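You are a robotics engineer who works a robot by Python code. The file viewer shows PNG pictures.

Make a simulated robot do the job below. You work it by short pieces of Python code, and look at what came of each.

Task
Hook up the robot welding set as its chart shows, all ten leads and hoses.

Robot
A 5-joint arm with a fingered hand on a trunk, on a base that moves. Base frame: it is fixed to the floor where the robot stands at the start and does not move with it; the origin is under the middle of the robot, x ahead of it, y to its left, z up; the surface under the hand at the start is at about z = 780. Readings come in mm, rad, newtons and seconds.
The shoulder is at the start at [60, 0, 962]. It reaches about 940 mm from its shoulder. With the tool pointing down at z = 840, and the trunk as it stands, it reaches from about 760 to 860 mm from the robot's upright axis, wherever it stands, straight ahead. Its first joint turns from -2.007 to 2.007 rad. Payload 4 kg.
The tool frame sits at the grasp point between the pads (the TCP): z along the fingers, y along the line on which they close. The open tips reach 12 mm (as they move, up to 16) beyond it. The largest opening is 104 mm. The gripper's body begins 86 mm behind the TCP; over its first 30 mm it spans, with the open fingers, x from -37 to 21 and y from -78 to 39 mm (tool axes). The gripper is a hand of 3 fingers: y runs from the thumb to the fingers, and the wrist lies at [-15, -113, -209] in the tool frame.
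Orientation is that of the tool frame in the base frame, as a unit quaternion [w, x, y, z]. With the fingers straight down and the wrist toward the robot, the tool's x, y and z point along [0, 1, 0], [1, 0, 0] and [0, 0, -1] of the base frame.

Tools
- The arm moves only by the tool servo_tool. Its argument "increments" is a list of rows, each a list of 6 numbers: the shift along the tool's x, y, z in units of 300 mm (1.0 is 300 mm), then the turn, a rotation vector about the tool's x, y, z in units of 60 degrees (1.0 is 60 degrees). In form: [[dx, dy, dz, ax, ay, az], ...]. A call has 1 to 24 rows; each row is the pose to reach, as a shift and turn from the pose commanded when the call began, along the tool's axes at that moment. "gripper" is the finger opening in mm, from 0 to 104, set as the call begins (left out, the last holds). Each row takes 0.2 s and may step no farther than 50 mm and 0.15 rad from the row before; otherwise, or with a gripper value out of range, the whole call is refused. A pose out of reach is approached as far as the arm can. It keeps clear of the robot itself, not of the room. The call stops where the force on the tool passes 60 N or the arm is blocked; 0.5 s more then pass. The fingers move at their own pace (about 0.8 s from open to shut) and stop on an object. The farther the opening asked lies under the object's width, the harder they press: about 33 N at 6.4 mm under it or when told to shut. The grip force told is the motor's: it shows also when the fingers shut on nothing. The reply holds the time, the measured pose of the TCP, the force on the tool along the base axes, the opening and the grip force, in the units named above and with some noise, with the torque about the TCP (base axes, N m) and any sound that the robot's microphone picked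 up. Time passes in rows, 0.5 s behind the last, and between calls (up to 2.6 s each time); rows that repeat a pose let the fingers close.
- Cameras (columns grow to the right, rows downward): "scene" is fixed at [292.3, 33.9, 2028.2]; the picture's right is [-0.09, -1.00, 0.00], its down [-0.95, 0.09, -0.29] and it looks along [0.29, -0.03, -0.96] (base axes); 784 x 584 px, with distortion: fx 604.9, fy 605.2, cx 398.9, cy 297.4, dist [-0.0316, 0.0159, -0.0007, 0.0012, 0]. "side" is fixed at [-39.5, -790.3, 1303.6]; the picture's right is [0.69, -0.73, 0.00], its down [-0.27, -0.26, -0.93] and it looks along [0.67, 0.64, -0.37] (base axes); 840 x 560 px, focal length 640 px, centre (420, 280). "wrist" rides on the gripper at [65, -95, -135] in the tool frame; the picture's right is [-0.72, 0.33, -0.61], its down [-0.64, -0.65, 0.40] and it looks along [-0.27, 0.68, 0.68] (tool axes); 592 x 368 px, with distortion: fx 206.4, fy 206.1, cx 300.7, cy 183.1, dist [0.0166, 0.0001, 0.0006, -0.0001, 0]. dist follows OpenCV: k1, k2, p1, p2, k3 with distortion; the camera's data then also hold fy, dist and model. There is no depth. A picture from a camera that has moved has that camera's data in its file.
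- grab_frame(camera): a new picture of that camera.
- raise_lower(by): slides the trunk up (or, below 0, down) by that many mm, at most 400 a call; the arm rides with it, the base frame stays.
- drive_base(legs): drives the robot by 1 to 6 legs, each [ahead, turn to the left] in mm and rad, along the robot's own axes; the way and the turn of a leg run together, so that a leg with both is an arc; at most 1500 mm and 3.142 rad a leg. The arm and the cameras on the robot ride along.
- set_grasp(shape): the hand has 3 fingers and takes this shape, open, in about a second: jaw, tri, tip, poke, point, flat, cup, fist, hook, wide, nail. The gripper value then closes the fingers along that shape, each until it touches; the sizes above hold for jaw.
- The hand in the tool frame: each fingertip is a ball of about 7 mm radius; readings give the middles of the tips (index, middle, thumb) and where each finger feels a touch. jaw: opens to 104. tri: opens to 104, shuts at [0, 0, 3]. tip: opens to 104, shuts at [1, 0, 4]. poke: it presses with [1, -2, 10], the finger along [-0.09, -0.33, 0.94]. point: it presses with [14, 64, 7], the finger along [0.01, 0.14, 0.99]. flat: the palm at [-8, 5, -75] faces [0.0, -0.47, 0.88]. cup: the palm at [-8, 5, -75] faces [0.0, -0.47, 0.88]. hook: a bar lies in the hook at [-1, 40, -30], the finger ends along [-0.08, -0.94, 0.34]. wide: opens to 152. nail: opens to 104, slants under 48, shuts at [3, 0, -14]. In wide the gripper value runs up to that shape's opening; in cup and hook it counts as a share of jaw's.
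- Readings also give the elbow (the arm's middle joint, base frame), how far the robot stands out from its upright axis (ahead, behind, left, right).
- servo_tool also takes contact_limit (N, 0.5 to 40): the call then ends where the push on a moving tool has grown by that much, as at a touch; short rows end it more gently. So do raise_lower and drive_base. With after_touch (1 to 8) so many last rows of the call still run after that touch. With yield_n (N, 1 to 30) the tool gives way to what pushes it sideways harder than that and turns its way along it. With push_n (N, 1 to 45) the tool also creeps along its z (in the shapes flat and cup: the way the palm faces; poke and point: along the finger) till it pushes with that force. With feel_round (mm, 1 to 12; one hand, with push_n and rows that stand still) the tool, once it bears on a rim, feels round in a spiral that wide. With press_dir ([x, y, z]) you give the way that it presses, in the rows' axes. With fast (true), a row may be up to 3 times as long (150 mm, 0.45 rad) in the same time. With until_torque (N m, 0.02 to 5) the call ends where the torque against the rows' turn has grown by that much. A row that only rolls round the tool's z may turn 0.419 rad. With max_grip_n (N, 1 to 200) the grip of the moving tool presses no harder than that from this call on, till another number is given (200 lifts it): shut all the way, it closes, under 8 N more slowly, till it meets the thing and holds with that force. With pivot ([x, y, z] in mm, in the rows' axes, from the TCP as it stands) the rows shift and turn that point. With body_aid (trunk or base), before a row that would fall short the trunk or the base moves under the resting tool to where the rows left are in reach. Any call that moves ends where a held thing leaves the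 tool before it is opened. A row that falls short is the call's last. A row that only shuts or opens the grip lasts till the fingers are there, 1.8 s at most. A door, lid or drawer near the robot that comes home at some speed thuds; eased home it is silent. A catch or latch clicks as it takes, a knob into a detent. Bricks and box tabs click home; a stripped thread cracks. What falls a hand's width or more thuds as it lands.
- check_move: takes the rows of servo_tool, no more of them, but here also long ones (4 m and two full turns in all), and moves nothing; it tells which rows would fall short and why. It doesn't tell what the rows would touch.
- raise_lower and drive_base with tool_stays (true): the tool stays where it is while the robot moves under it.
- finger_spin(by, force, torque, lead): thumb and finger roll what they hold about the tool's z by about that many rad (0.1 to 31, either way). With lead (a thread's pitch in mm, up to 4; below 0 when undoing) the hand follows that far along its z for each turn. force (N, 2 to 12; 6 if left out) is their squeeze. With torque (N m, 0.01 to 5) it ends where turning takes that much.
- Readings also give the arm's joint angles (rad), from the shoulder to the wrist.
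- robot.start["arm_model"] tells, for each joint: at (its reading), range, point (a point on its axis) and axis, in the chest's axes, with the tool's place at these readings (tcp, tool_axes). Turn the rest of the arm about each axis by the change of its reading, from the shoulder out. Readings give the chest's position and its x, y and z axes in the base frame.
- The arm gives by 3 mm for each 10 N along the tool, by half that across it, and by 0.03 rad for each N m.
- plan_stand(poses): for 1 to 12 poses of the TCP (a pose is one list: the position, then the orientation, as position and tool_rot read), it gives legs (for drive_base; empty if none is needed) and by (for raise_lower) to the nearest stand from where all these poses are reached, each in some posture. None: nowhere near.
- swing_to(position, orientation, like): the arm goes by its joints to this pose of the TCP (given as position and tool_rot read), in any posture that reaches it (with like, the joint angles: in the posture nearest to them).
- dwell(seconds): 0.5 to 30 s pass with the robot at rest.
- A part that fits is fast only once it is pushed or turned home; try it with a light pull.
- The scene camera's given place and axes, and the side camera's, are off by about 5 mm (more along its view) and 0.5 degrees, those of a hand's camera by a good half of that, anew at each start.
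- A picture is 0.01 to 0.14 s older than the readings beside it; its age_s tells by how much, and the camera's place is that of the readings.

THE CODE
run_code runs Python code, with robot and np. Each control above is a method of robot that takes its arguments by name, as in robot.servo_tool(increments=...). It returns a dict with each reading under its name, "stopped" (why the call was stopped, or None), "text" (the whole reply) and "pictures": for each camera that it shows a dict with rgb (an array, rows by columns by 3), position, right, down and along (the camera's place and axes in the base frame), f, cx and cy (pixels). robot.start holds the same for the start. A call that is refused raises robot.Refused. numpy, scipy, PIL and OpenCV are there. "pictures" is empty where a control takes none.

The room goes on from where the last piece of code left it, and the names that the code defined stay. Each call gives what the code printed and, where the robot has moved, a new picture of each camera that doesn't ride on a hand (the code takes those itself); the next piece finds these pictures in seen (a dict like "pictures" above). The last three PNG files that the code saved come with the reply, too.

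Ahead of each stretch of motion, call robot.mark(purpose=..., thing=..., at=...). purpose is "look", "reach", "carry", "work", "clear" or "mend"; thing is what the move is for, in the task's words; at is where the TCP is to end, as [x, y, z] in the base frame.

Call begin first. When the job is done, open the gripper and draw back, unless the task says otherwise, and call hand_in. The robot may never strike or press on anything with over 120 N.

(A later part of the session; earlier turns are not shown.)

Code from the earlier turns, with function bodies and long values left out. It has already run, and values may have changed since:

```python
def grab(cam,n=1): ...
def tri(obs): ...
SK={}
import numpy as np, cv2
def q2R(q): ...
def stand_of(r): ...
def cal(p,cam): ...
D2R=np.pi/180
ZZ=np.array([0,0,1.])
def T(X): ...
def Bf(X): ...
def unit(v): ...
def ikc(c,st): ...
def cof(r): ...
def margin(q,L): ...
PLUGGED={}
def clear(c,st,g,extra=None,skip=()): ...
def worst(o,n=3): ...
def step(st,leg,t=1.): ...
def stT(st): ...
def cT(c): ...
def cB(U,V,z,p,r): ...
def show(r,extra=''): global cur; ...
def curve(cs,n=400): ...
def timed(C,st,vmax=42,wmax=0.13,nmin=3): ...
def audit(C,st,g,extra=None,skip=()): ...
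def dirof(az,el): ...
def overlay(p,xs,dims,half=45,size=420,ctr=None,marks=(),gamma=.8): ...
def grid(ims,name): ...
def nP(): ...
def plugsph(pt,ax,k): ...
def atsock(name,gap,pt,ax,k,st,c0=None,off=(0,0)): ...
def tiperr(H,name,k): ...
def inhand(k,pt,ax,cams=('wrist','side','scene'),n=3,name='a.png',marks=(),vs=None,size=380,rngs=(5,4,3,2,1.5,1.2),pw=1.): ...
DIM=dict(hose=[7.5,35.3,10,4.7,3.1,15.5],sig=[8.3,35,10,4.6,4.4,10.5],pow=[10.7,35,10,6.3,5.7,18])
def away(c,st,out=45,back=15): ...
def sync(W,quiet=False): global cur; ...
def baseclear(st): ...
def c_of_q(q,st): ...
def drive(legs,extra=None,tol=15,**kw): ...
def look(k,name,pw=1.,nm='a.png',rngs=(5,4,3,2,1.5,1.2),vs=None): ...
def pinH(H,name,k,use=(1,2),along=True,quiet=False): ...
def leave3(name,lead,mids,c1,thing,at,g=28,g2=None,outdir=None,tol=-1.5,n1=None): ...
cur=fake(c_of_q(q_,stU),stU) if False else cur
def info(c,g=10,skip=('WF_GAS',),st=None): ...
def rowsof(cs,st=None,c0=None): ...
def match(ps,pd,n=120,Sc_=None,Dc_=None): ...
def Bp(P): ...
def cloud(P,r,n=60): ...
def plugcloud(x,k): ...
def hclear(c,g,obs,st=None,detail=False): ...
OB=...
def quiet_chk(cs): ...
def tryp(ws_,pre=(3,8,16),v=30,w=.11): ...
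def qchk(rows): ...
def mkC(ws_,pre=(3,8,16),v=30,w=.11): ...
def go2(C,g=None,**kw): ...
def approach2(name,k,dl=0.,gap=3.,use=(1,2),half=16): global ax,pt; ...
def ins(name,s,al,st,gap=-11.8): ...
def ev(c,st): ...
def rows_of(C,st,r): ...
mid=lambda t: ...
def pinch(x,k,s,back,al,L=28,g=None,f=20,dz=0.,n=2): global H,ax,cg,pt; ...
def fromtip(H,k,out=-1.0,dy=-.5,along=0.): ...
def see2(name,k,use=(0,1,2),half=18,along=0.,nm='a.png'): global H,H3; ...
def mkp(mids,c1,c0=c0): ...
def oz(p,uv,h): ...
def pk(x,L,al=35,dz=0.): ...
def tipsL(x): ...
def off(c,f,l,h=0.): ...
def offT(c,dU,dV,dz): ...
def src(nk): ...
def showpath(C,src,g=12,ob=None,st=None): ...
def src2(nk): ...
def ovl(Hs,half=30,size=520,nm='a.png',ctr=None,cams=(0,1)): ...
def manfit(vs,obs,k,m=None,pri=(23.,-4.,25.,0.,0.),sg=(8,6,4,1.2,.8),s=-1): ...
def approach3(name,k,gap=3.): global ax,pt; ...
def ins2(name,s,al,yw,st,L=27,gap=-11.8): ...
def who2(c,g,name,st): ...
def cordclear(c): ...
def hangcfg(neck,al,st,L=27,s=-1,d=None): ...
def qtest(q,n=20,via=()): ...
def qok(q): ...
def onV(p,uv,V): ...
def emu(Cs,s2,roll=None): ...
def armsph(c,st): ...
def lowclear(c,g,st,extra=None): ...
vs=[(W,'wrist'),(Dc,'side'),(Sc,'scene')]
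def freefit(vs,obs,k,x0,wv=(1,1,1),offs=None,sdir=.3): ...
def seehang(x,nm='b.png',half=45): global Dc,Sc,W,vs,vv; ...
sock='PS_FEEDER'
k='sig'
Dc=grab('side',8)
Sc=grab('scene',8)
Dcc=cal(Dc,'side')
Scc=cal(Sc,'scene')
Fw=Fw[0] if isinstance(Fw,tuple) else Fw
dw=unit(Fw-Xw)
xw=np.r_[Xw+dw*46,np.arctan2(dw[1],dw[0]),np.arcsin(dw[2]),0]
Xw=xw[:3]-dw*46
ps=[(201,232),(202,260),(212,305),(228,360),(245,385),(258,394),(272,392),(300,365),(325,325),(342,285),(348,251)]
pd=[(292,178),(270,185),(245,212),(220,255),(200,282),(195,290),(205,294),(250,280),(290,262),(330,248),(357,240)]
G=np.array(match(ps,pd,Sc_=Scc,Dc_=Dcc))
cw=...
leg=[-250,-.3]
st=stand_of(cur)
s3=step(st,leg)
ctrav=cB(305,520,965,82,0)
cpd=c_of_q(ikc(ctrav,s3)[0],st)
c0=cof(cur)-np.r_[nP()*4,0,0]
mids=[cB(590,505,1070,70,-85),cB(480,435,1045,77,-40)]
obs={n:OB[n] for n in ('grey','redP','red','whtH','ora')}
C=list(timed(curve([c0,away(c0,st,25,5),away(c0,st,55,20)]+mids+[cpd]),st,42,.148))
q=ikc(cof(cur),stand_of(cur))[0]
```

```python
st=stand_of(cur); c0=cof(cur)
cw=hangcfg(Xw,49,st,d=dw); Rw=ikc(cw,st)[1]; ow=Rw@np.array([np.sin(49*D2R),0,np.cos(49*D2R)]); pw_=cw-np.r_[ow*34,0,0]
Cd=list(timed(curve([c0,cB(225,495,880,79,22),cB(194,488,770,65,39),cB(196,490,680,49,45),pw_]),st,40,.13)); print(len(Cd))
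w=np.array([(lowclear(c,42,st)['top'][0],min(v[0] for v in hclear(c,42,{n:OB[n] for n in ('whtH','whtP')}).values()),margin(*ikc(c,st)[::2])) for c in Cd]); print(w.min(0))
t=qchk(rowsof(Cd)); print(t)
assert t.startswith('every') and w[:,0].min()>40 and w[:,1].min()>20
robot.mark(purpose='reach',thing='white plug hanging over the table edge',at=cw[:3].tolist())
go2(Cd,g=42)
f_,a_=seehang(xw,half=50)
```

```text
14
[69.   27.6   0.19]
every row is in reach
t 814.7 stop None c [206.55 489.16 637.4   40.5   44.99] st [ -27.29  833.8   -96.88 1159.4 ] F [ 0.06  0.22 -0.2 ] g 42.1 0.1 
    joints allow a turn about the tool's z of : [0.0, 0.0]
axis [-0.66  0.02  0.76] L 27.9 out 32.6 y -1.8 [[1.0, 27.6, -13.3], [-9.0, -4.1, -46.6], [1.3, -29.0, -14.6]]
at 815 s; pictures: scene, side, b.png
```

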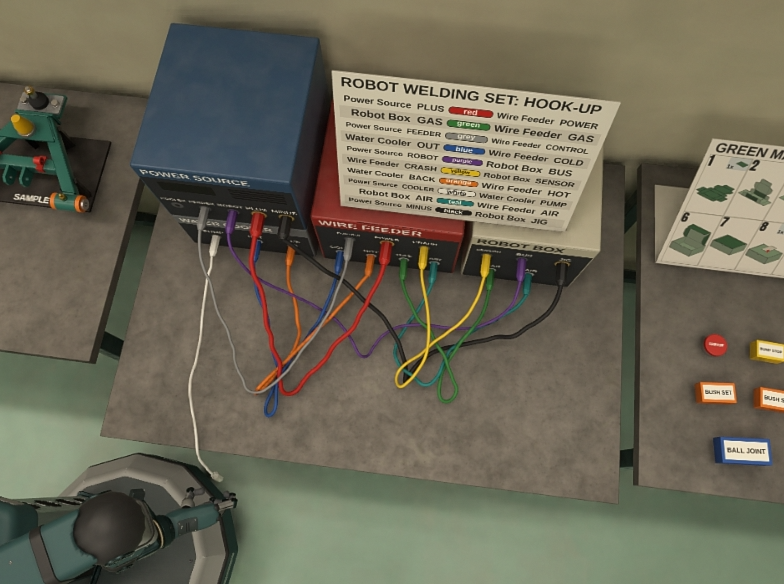

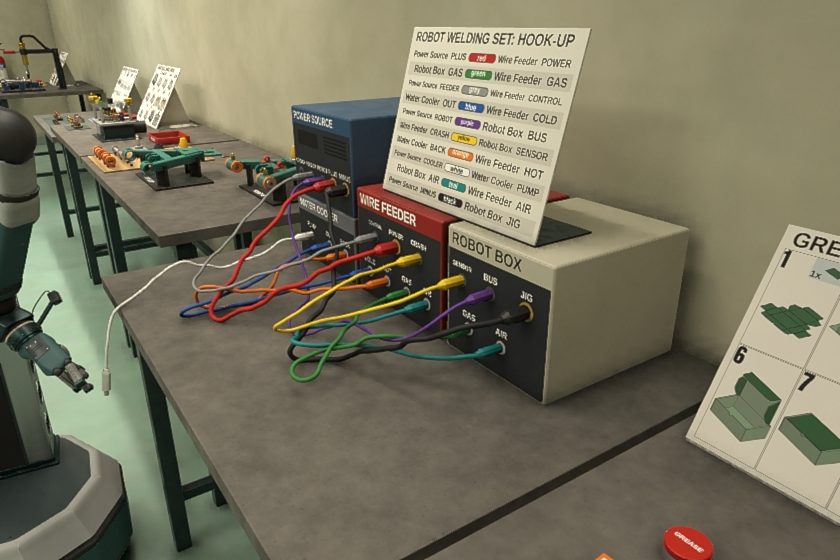

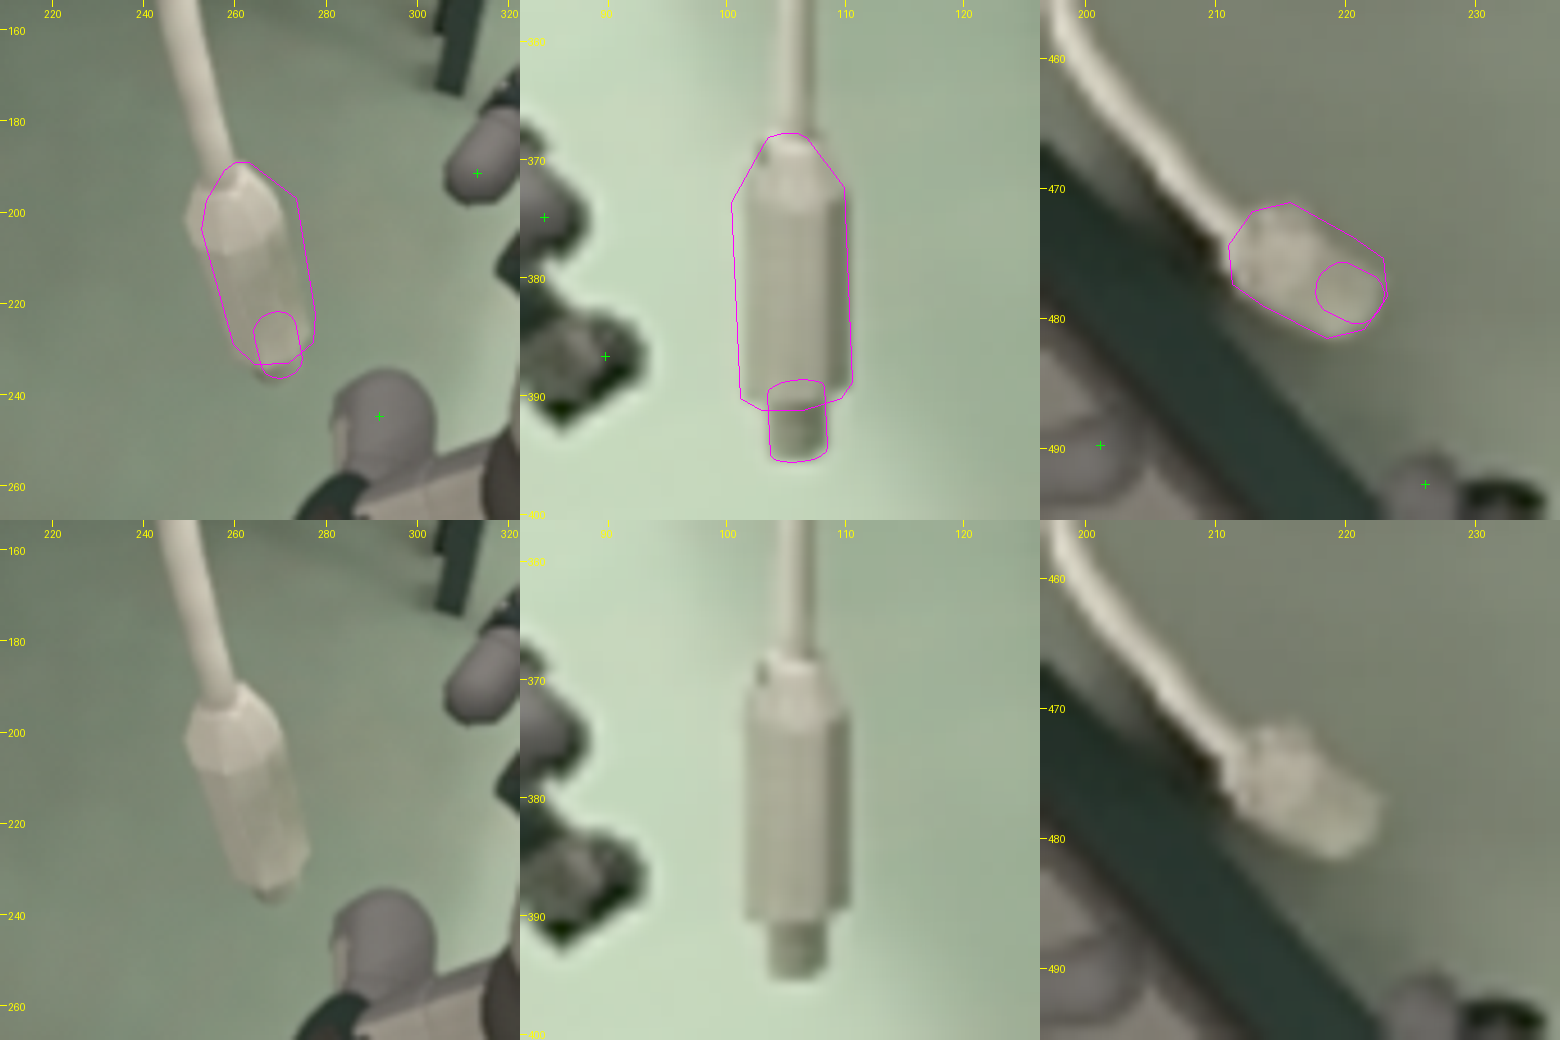

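```python
obsv=[(0,'neck',(257.3,192.6)),(0,'tip',(267.8,233.7),.6),(0,'edge',(249.8,203.5)),(0,'edge',(259,229.5)),(0,'edge',(270.2,198.5)),(0,'edge',(276.4,225)),
      (1,'neck',(105.7,368.3)),(1,'edge',(101.3,374)),(1,'edge',(101.5,389.5)),(1,'edge',(110.5,374)),(1,'edge',(110.5,389)),(1,'tip',(106,394.3),.7),(2,'neck',(213.3,475.2)),(2,'face',(219.3,477.9),.6)]
xw2=freefit(vs,obsv,'sig',xw)
st=stand_of(cur); c0=cof(cur); dw=dirof(xw2[3],xw2[4]); Xw=xw2[:3]-dw*46
PM=np.array([2.4,-1.5,-14.8])
cw=hangcfg(Xw,49,st,L=27.5,d=dw); print(cT(cw).round(1),T(cw[:3]-c0[:3]))
assert np.linalg.norm(xw2[:3]-xw[:3])<5
C=[]
for t in (.12,.38,.68,.9,1):
    c=c0+(cw-c0)*min(1,t*1.8); c[:3]-=ow*(ow@(cw-c0)[:3])*(min(1,t*1.8)-t); C.append(c)
go2(C,g=33)
f_,a_=seehang(xw2)
```

```text
face [229.3 495.  618.2] dir [-0.17 -0.06 -0.98] sd [0.4 0.8 1. ] cam offs [-0.4 -0.1 -0.4] [-2.5 -1.2 -0.3] res [ 0.4 -0.   0.8 -0.1  0.3 -0.1  0.3  0.6  0.1 -0.3  0.1  0.1  0.2  0.1  0.1  0.3 -0.2 -0.8  0.   0.3]
[239.8 495.2 631.3  41.3  42.8] [33.88  4.23 -5.7 ]
t 816.6 stop None c [238.01 493.15 631.2   41.36  42.37] st [ -27.29  833.8   -96.88 1159.4 ] F [ 0.16 -0.27  0.8 ] g 33.9 0.1 
    joints allow a turn about the tool's z of : [0.0, 0.0]
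axis [-0.65  0.    0.76] L 25.1 out 0.6 y -0.8 [[2.1, 24.5, -13.4], [-9.0, -4.1, -46.6], [0.6, -23.7, -14.8]]
at 817 s; pictures: scene, side, b.png
```

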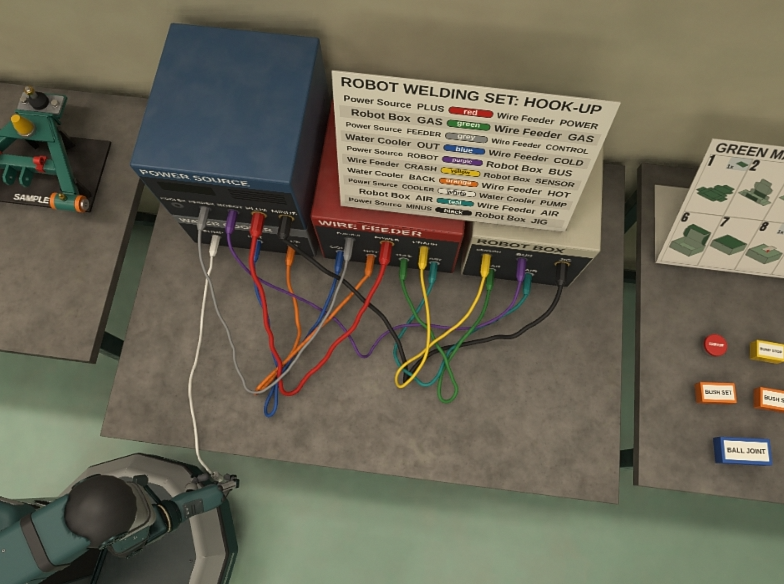

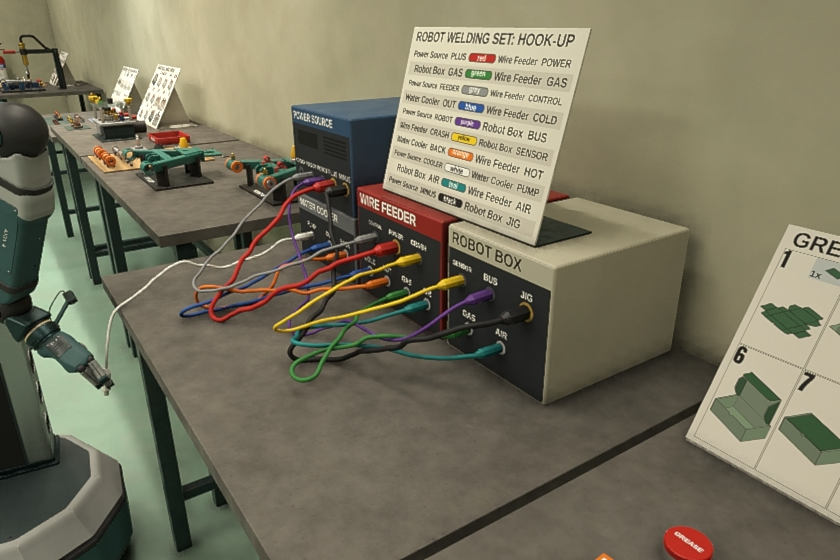

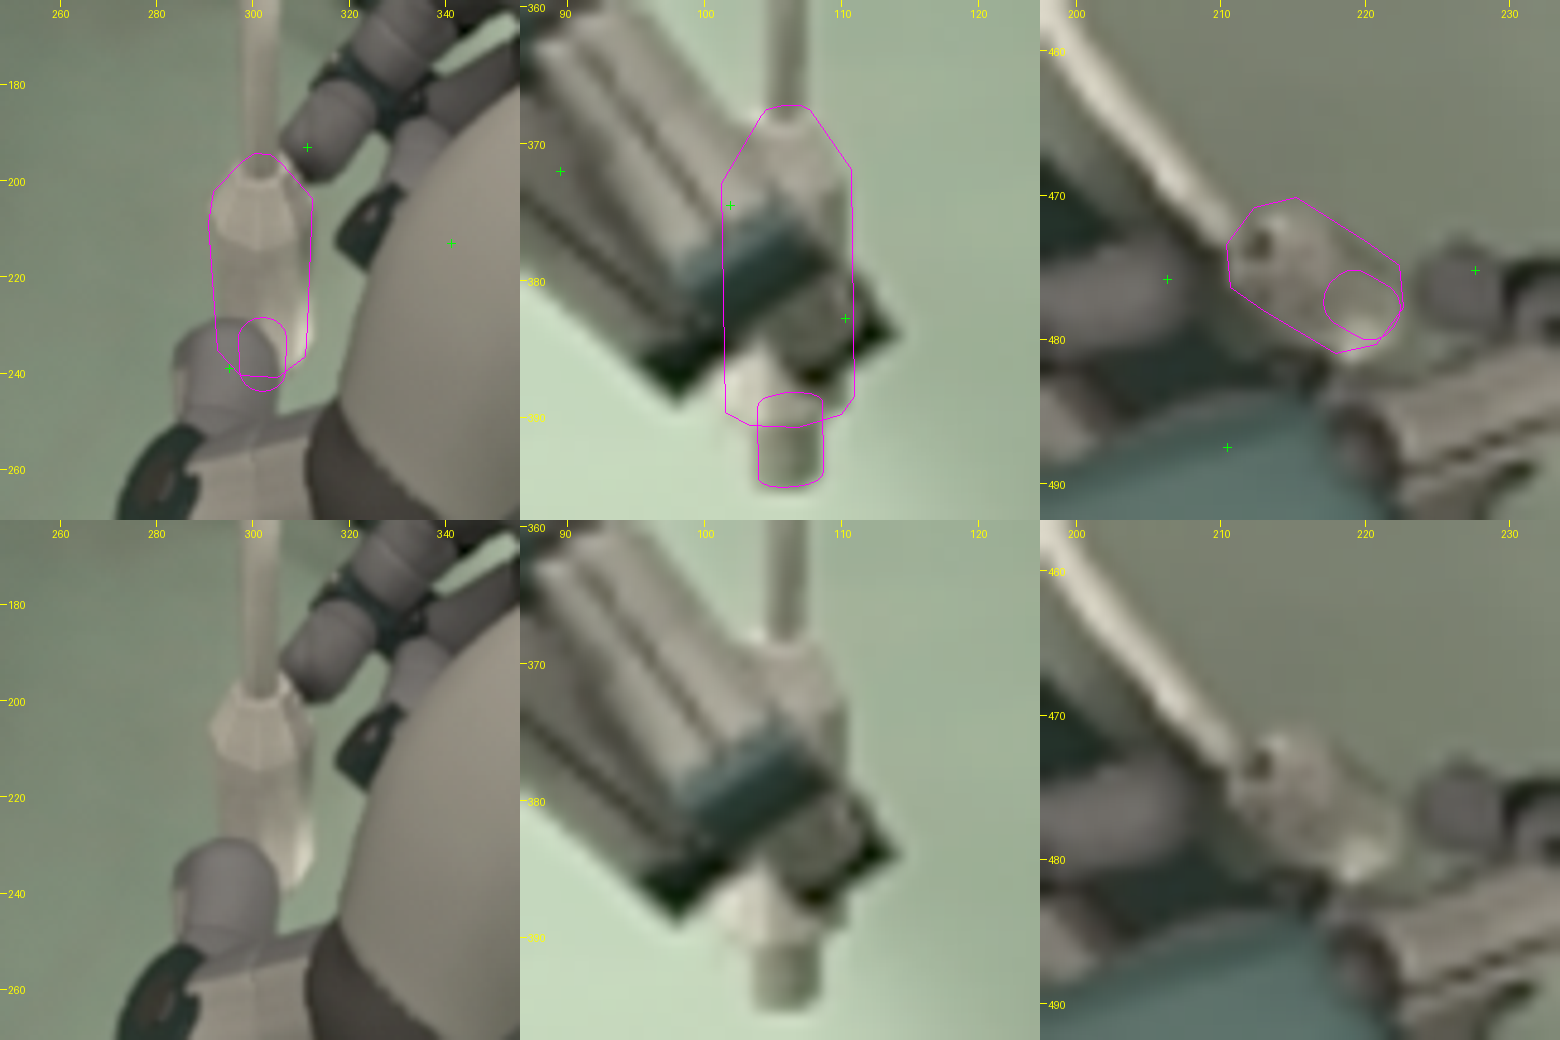

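```python
show(robot.servo_tool(increments=[[0]*6]*4,gripper=0,max_grip_n=24)); print(cur['fingertips'])
pt,ax=f_.copy(),a_.copy(); t_=np.array(cur['fingertips']); pt[1]+=(t_[0,1]+t_[2,1])/2-(pt-ax*26)[1]
H=inhand('sig',pt,ax,cams=('wrist','side','scene'),size=500)
st=stand_of(cur); c0=cof(cur); sock='PS_COOLER'
al=41*D2R; ax=np.array([-np.cos(al),-.01,np.sin(al)]); ax/=np.linalg.norm(ax); pt=(t_[0]+t_[2])/2+np.array([np.sin(al),0,np.cos(al)])*1.5+ax*25.5
c_ref=ins(sock,-1,41,st)
cse=atsock(sock,-DIM[k][5],pt,ax,k,st,c0=c_ref); cpre=atsock(sock,18,pt,ax,k,st,c0=c_ref); print(info(cse,10,(sock,)),info(cpre,10,(sock,)))
cp2=atsock(sock,55,pt,ax,k,st,c0=c_ref); cp2[2]+=30; cp2[4]+=.12; cp2=offT(cp2,0,6,0)
ws=[cB(212,492,672,48,43),cB(185,488,770,66,36),cB(215,495,885,80,18),cB(315,520,1005,84,-18),cB(470,570,1060,72,-72),cp2,cpre]
C=list(timed(curve([c0]+ws),st,38,.14)); print(len(C)); ex=plugsph(pt,ax,k); PU=SK['WC_PUMP']-nP()*46
for c in C[::2]+[C[-1]]:
    q,R,re=ikc(c,st)[:3]; d=T(R@ax); h=hclear(c,10,{n:OB[n] for n in ('redP','grey')})
    print(cT(c).round(0),'re %.0f m %.2f'%(re,margin(q,re)),'psi %.0f el %.0f'%(np.degrees(np.arctan2(d[1],d[0]))%360,np.degrees(np.arcsin(d[2]))),lowclear(c,10,st,ex)['top'],min(v[0] for v in h.values()),'chord %.0f'%np.linalg.norm(c[:3]+R@(pt-ax*46)-PU),worst(clear(c,st,10,extra=ex)[0],1))
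print(qchk(rowsof(C)))
```

```text
t 818.7 stop None c [237.94 493.03 631.3   41.36  42.34] st [ -27.29  833.8   -96.88 1159.4 ] F [-0.59  0.38 -0.8 ] g 9.3 23.4 
    mean force : [0.05, 0.01, -0.01]
    touch : [[0.8, 6.9, -8.5], None, [0.0, -9.1, -10.6]]
    joints allow a turn about the tool's z of : [0.0, 0.0]
[[4.6, 11.6, -12.7], [-8.6, -3.7, -54.8], [2.1, -14.3, -16.0]]
  fit face [230.12 496.23 618.4 ] az 173.5 el -79.4 roll 50 n [41, 27, 9] med 0.83 sd [0.28 0.64 0.38] [7.   0.41] 
  in hand [-12.55  -3.51   4.96] [-0.652, -0.084, 0.753] offset y,out [0.03 0.63] L 25.1
(array([ 710.3,  570.5,  980.4,   58. , -132.6]), 're 636 m 0.48', [('PS', 10.5), ('PS_FEEDER', 31.7), ('PS_ROBOT', 81.4)]) (array([ 680.5,  570.6,  980.5,   57.9, -133.2]), 're 607 m 0.49', [('PS_FEEDER', 32.0), ('PS', 40.1), ('PS_ROBOT', 81.7)])
34
[230. 493. 644.  43.  42.] re 409 m 0.46 psi 186 el -70 (61, 44) 225.7 chord 475 [('table', -158.4)]
[203. 491. 705.  54.  41.] re 352 m 0.27 psi 167 el -62 (67, 53) 219.0 chord 481 [('table', -95.4)]
[192. 489. 778.  66.  34.] re 328 m 0.19 psi 163 el -51 (75, 53) 204.5 chord 477 [('table', -19.2)]
[206. 493. 846.  75.  24.] re 343 m 0.24 psi 172 el -42 (89, 6) 182.7 chord 458 [('table', 52.0)]
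[230. 499. 897.  80.  13.] re 370 m 0.33 psi 185 el -38 (117, 6) 170.0 chord 436 [('table', 104.1)]
[259. 506. 937.  82.   2.] re 398 m 0.42 psi 200 el -35 (151, 50) 172.8 chord 416 [('table', 145.6)]
[289. 514. 971.  82.  -9.] re 424 m 0.52 psi 215 el -33 (180, 50) 178.2 chord 399 [('table', 179.6)]
[321. 523. 996.  82. -20.] re 447 m 0.60 psi 231 el -32 (205, 50) 175.3 chord 384 [('table', 205.5)]
[ 353.  532. 1015.   81.  -31.] re 465 m 0.67 psi 247 el -30 (226, 50) 166.5 chord 370 [('table', 225.6)]
[ 386.  543. 1030.   79.  -43.] re 481 m 0.71 psi 263 el -28 (241, 50) 158.1 chord 357 [('PS_FEEDER', 218.3)]
[ 420.  553. 1041.   76.  -55.] re 493 m 0.68 psi 279 el -24 (253, 50) 153.5 chord 342 [('PS_FEEDER', 197.0)]
[ 456.  562. 1046.   73.  -67.] re 506 m 0.62 psi 294 el -20 (259, 6) 148.4 chord 324 [('PS_FEEDER', 175.3)]
[ 495.  568. 1046.   70.  -80.] re 519 m 0.58 psi 309 el -15 (257, 6) 139.9 chord 301 [('PS_FEEDER', 152.5)]
[ 537.  572. 1040.   67.  -93.] re 533 m 0.54 psi 323 el -10 (248, 6) 122.8 chord 273 [('PS_FEEDER', 113.9)]
[ 581.  574. 1028.   63. -107.] re 549 m 0.52 psi 336 el -5 (231, 6) 96.8 chord 238 [('PS_FEEDER', 76.7)]
[ 630.  574. 1010.   60. -122.] re 572 m 0.50 psi 349 el -1 (208, 6) 70.8 chord 197 [('PS_FEEDER', 49.4)]
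[ 674.  572.  986.   58. -132.] re 601 m 0.49 psi 359 el 0 (181, 6) 45.2 chord 159 [('PS', 22.4)]
[ 681.  571.  980.   58. -133.] re 607 m 0.49 psi 360 el 0 (175, 6) 40.4 chord 152 [('PS', 15.6)]
every row is in reach
at 819 s; pictures: scene, side, a.png
```

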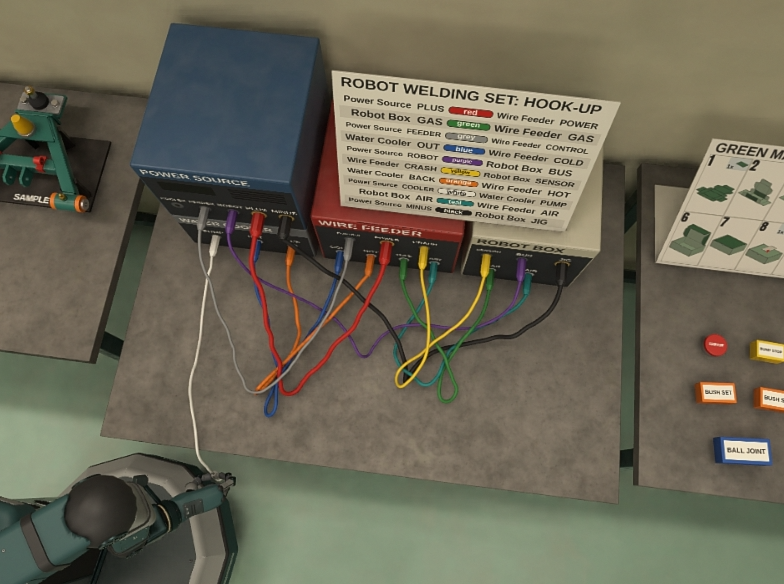

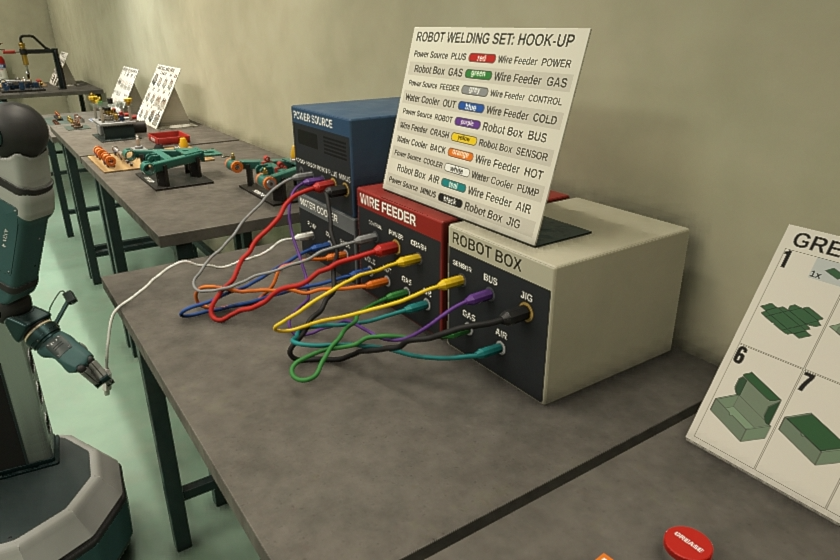

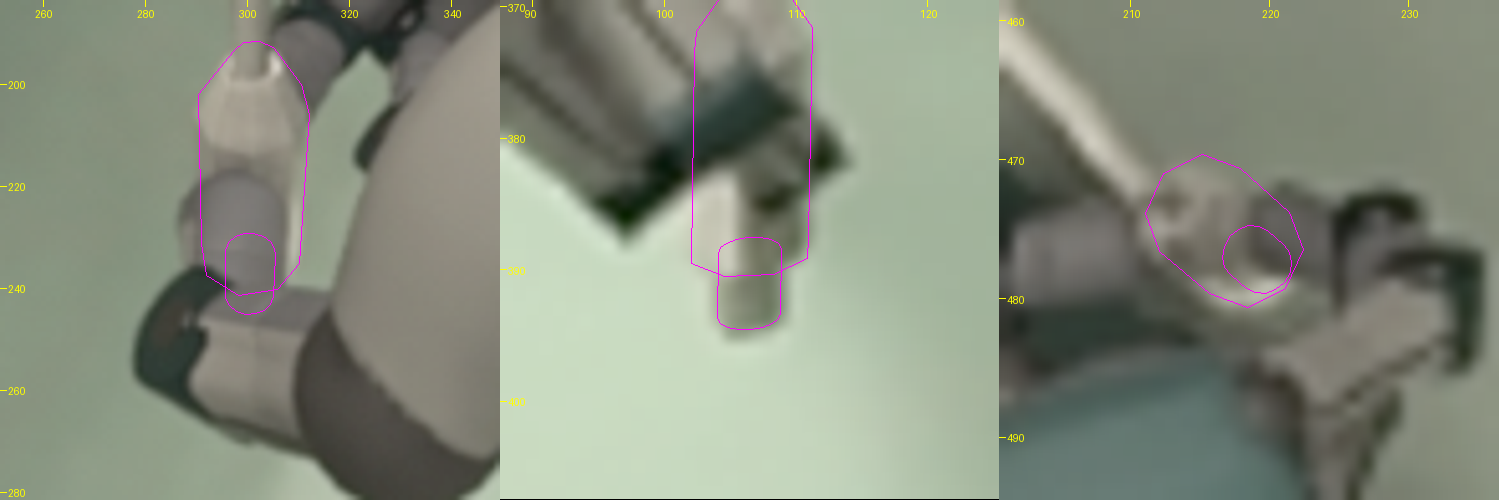

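```python
pt,ax=H[0],H[1]
robot.mark(purpose='carry',thing='white plug to Power Source COOLER',at=cpre[:3].tolist())
go2(C[:17])
al=44*D2R; t_=np.array(cur['fingertips']); ax=unit(np.array([-np.cos(al),-.04,np.sin(al)])); pt=(t_[0]+t_[2])/2+np.array([np.sin(al),0,np.cos(al)])*1.5+ax*25.5
H=inhand('sig',pt,ax,cams=('wrist','side','scene'),size=460,pw=.4); print(cur['fingertips'])
```

```text
t 822.6 stop None c [ 352.69  533.07 1013.1    80.22  -31.28] st [ -27.31  833.9   -96.88 1159.4 ] F [ 0.06 -0.29 -0.2 ] g 8.9 23.7 
    touch : [[1.3, 7.3, -10.0], None, [0.7, -9.1, -10.3]]
    joints allow a turn about the tool's z of : [0.0, 0.0]
  fit face [ 348.71  519.08 1012.99] az -114.1 el -30.4 roll -25 n [60, 30, 25] med 0.81 sd [0.18 0.21 0.24] [0.38 0.66] 
  in hand [-15.28  -2.84   3.63] [-0.743, -0.028, 0.668] offset y,out [-0.76  0.88] L 25.5
[[3.3, 11.3, -12.9], [-9.1, -2.9, -57.5], [2.9, -13.9, -15.1]]
at 823 s; pictures: scene, side, a.png
```

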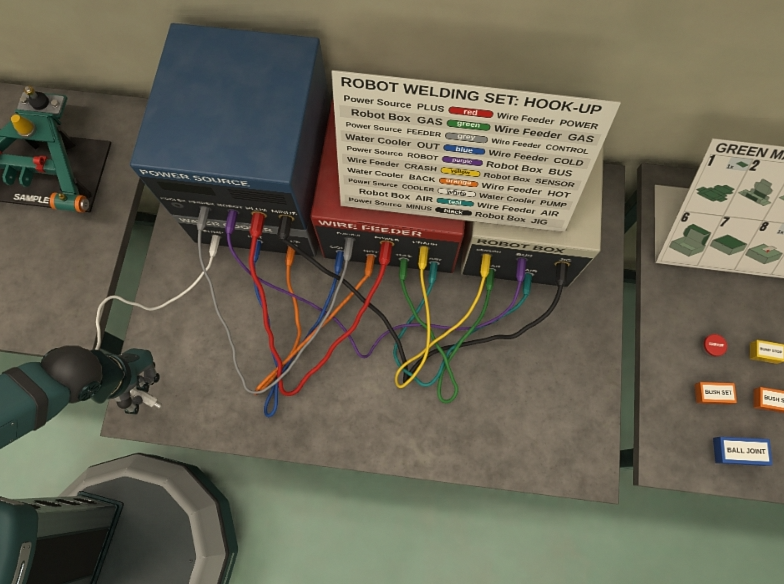

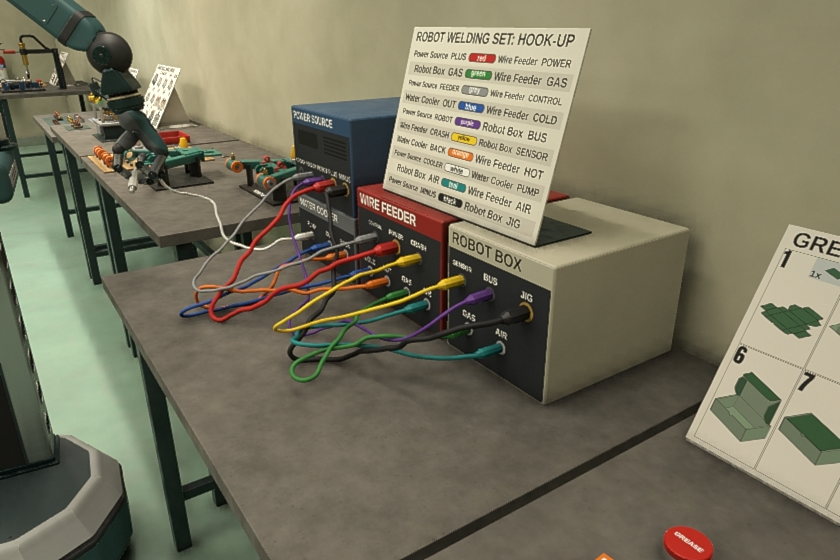

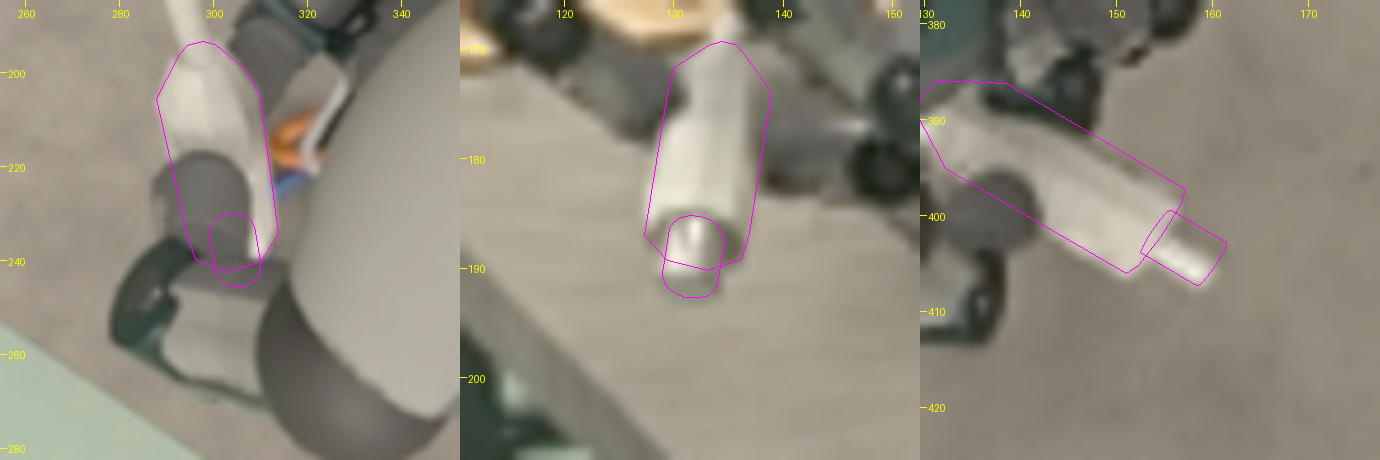

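```python
pt,ax=H[0],H[1]; st=stand_of(cur); c0=cof(cur)
al=39*D2R; ax=unit(np.array([-np.cos(al),-.025,np.sin(al)])); t_=np.array(cur['fingertips']); pt=(t_[0]+t_[2])/2+np.array([np.sin(al),0,np.cos(al)])*1.2+ax*26+np.array([0,-.5,0])
cpre=atsock(sock,18,pt,ax,k,st,c0=c_ref); cp2=atsock(sock,55,pt,ax,k,st,c0=c_ref); cp2[2]+=28; cp2[4]+=.12; cp2=offT(cp2,0,4,0)
C=list(timed(curve([c0,cB(480,565,1058,72,-75),cp2,cpre]),st,36,.135)); print(len(C))
w,m=audit(C,st,10,extra=plugsph(pt,ax,k)); t=qchk(rowsof(C)); print(worst(w,3),m,t); assert min(w.values())>10 and t.startswith('every')
go2(C)
H3=H=look(k,sock,pw=.4); print(cur['fingertips'],cur['finger_force']); ovl([H],cams=(0,1,2),size=440,half=34,nm='b.png')
```

```text
18
[('PS', 15.6), ('PS_FEEDER', 31.2), ('PS_ROBOT', 81.0)] 0.49307891260692926 every row is in reach
t 826.8 stop None c [ 677.84  570.67  979.4    60.22 -131.68] st [ -27.21  833.92  -96.88 1159.4 ] F [ 0.32  0.89 -1.2 ] g 8.8 23.9 
    touch : [[1.2, 7.1, -9.6], None, [0.7, -8.7, -10.1]]
    joints allow a turn about the tool's z of : [0.0, 0.0]
  no rings
  fit face [690.67 573.74 989.26] az -3.4 el 4.3 roll -44 n [58, 37, 30] med 0.74 sd [0.22 0.17 0.38] [0.33 0.73] 
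  in hand [-15.22  -7.37   0.54] [-0.777, -0.116, 0.619] offset y,out [-3.3   0.21] L 23.9
  tip-socket [-21.47  -2.26   4.24] ang [-3.16  4.32]
[[3.3, 11.3, -12.9], [-9.1, -2.9, -57.5], [2.9, -13.9, -15.1]] 23.9
at 827 s; pictures: scene, side, a.png, b.png
```

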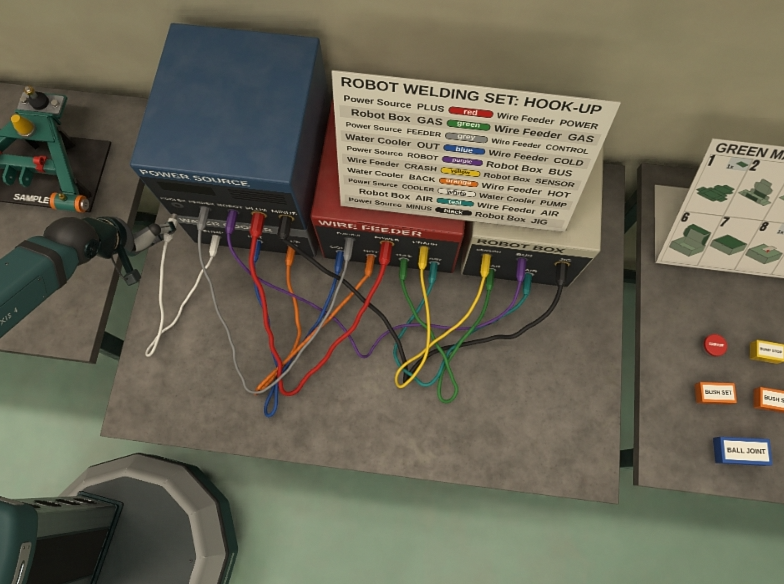

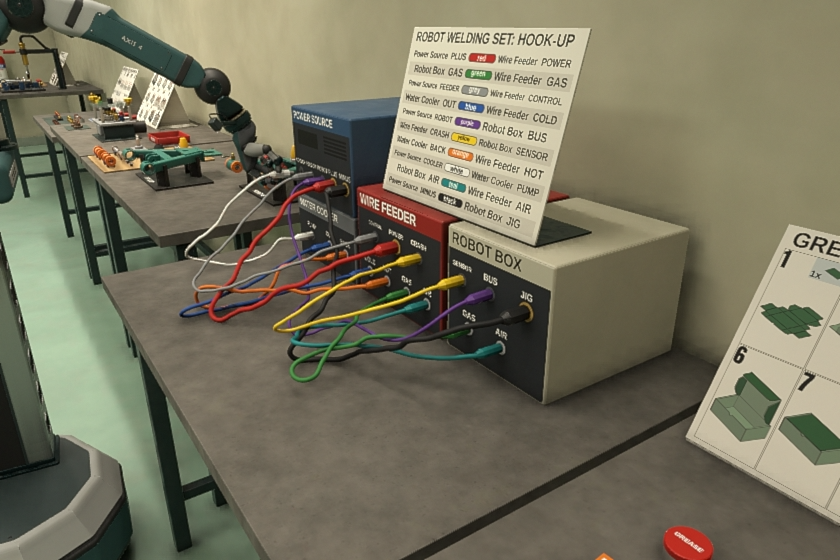

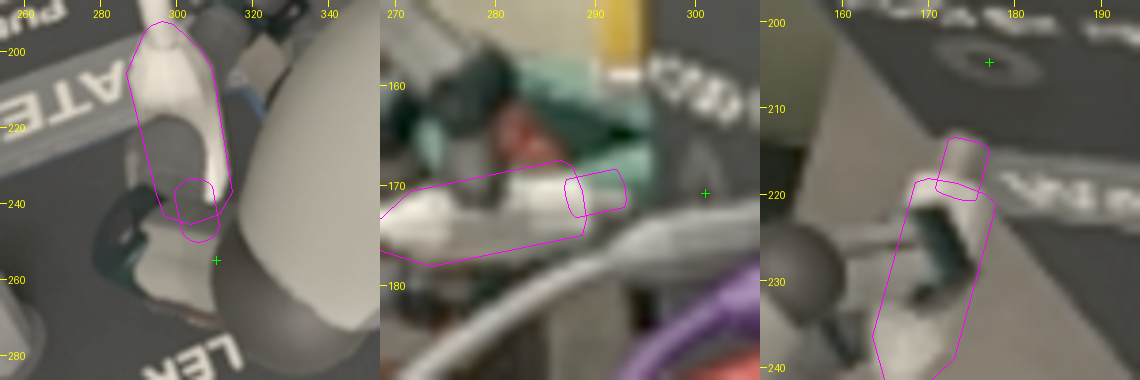

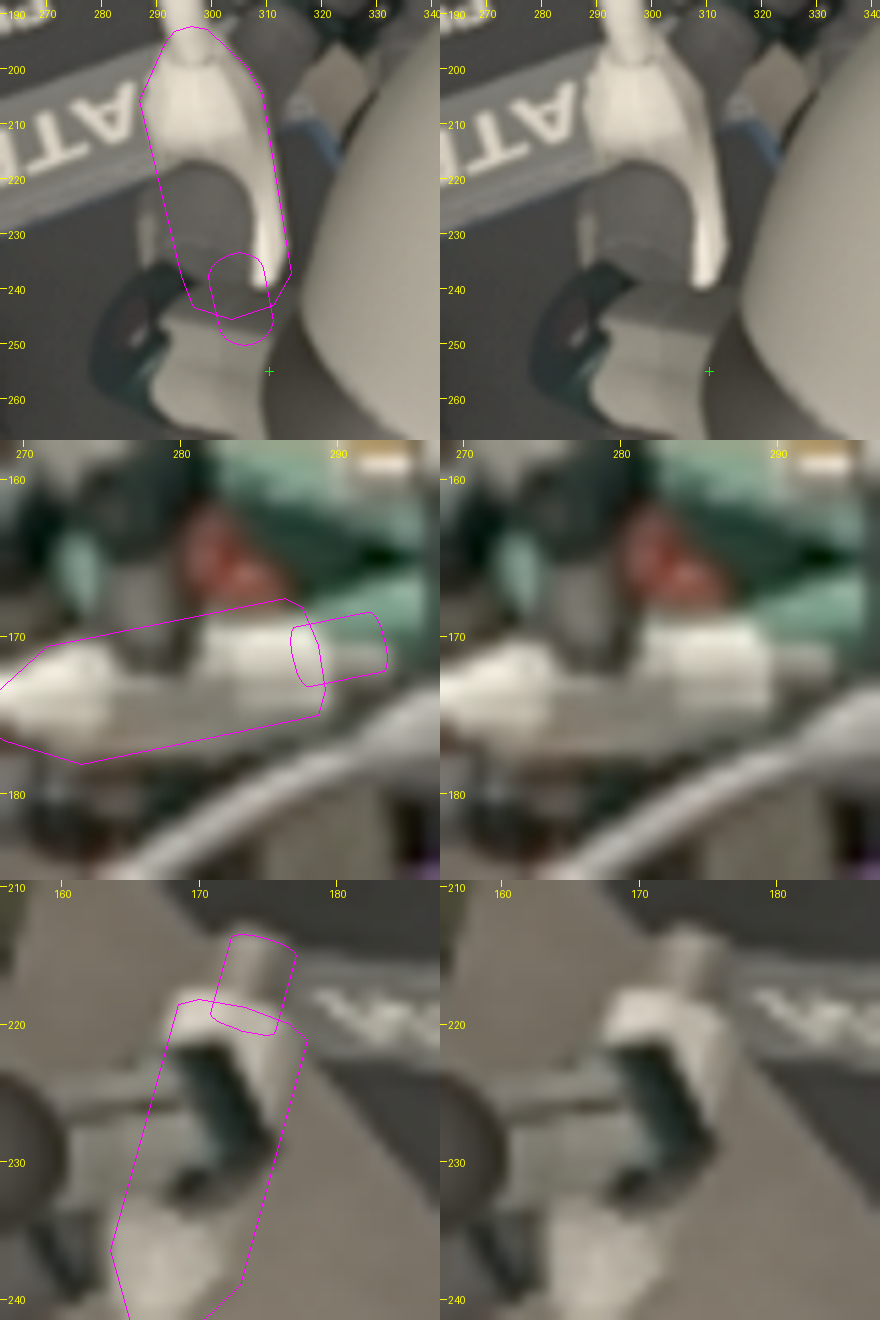

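```python
vs=H3[3]; sync(vs[0][0],True)
obsv=[(0,'neck',(296.2,196.8)),(0,'edge',(309.3,207)),(0,'edge',(313.5,231)),(0,'edge',(287.9,207)),(0,'edge',(289.5,214)),
      (1,'tip',(292.8,172.3)),(1,'edge',(282,169.3)),(1,'edge',(288,168.8)),(1,'edge',(274,177.8),.6),(1,'edge',(285,176.7),.6),
      (2,'tip',(174.4,213.9)),(2,'edge',(167.7,219.7)),(2,'edge',(176.9,222)),(2,'edge',(163.6,236),.6),(2,'edge',(172.2,237),.6)]
Hm=manfit(vs,obsv,k,pri=(40,-1.5,25.5,1.,-.5)); tiperr(Hm,sock,k); H=pinH(Hm,sock,k,along=False)
ovl([Hm,H],cams=(0,1,2),size=440,half=30,nm='b.png',ctr=Hm[2][:3]-nP()*10)
```

```text
al,yaw,L,out,dy [39.8 -1.  25.5  0.5 -1.2] sd [0.9 1.4 0.8 0.3 0.5] hand off [-0.1  0.7  0.6] res [-0.  -0.   0.3 -0.1  0.1  0.4  0.2 -0.3  0.4  0.3  0.   0.1 -0.   0.1  0.5  0.2  0.1 -0.2]
  tip-socket [-19.52   0.75  -0.43] ang [-0.64 -0.96]
  stripe [ 0.25 -0.12 -0.22 -0.26 -0.27] th -77
  stripe [-0.02 -0.1   0.07  0.13  0.22] th -25
  pin shift [ 0.   -0.14  0.16]
  pin total shift [ 0.03 -0.17  2.16]
  tip-socket [-19.48   0.57   1.73] ang [-0.64 -0.96]
at 827 s; pictures: b.png
```

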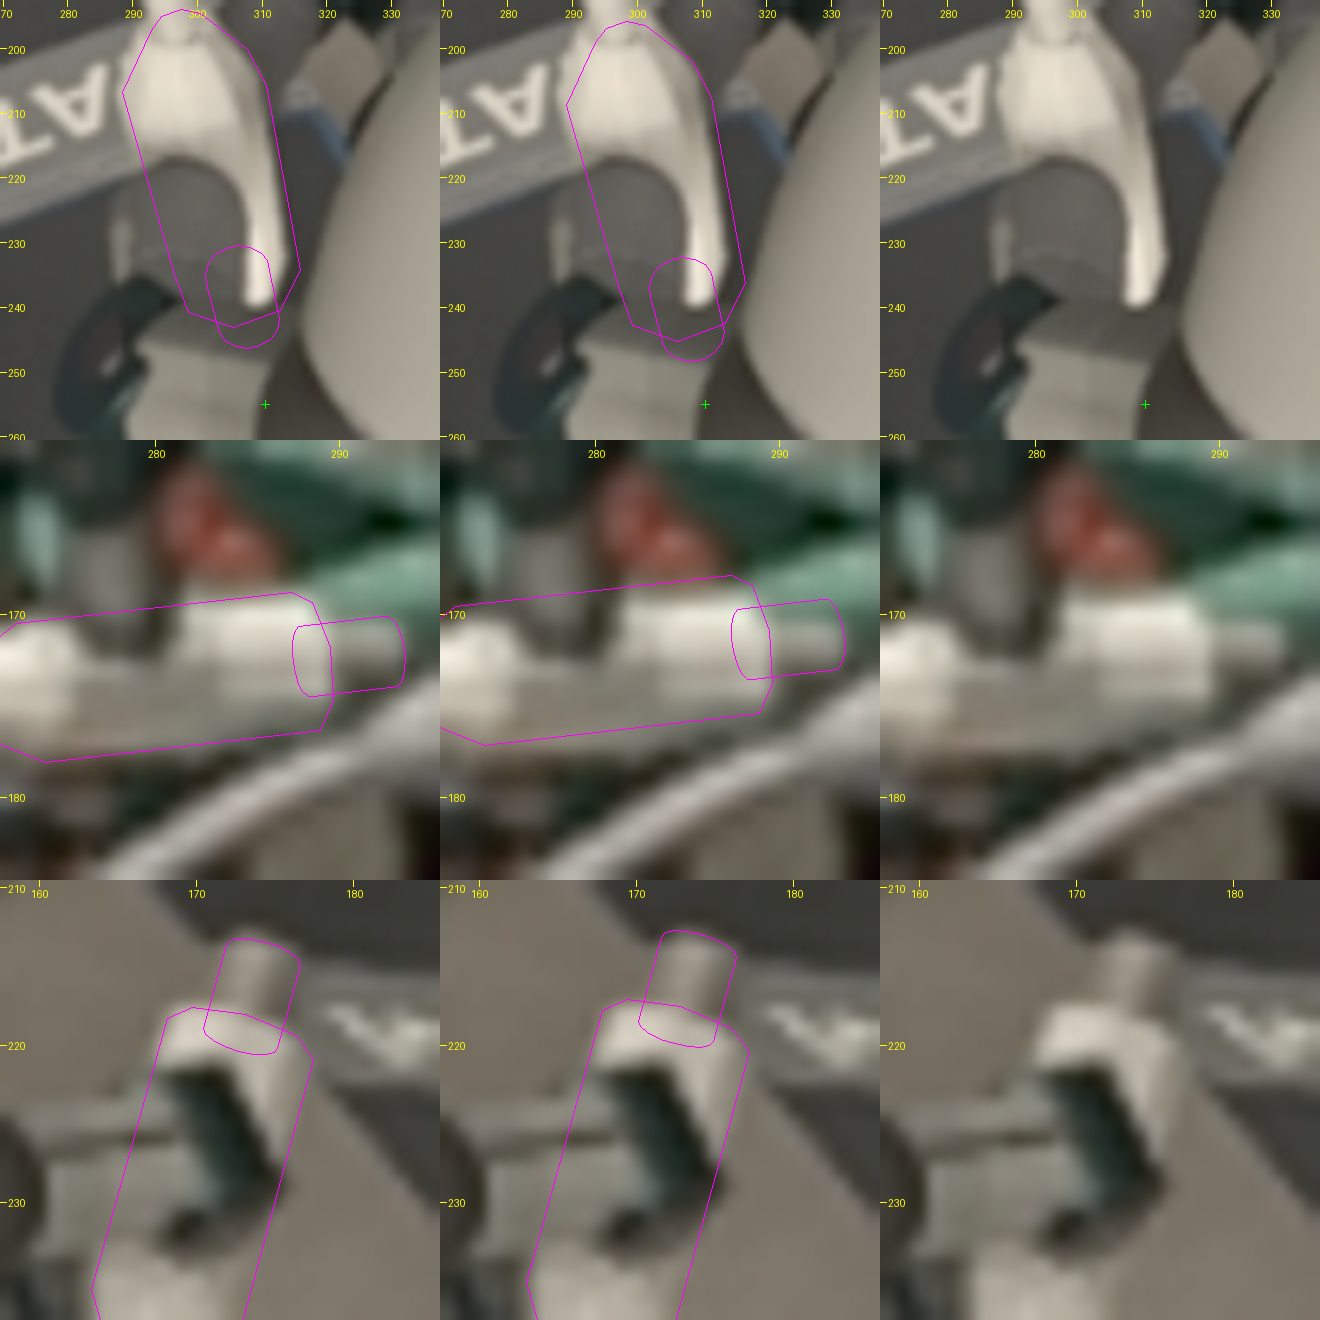

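```python
R=q2R(cur['tool_rot']); P=np.array(cur['position']); H=(R.T@(Hm[2][:3]+nP()*.4-P),Hm[1],Hm[2],Hm[3])
H=approach3(sock,k); H3=H; H=pinH(H3,sock,k,along=False); ovl([H3,H],half=20,size=440,ctr=SK[sock]-nP()*10,cams=(0,1,2)); print(cur['ft_force'],cur['touch'])
```

```text
(array([ 694.6,  569.8,  978.1,   59.1, -132.2]), 're 625 m 0.49', [('PS', 25.6), ('PS_FEEDER', 29.7), ('PS_ROBOT', 79.6)]) (array([ 709.4,  569.8,  978.1,   59.1, -131.9]), 're 639 m 0.49', [('PS', 11.0), ('PS_FEEDER', 29.6), ('PS_ROBOT', 79.5)])
t 827.9 stop None c [ 694.89  569.82  980.1    59.61 -132.06] st [ -27.21  833.92  -96.88 1159.4 ] F [-0.18  0.37 -1.3 ] g 8.8 23.6 
    touch : [[0.6, 6.5, -10.3], None, [1.3, -9.2, -10.1]]
    joints allow a turn about the tool's z of : [0.0, 0.0]
  no rings
  tip-socket [-2.35 -0.26  1.25] ang [-0.21 -0.42]
  stripe [0.9  1.23 1.51 1.69 1.85] th -77
  stripe [-0.09 -0.03 -0.12 -0.07  0.09] th -25
  pin shift [-0.01  0.81 -1.66]
  pin total shift [-0.02  1.9  -4.41]
  tip-socket [-2.38  1.65 -3.16] ang [-0.21 -0.42]
[-0.1, 0.4, -1.3] [[0.6, 6.5, -10.3], None, [1.3, -9.2, -10.1]]
at 828 s; pictures: scene, side, a.png
```

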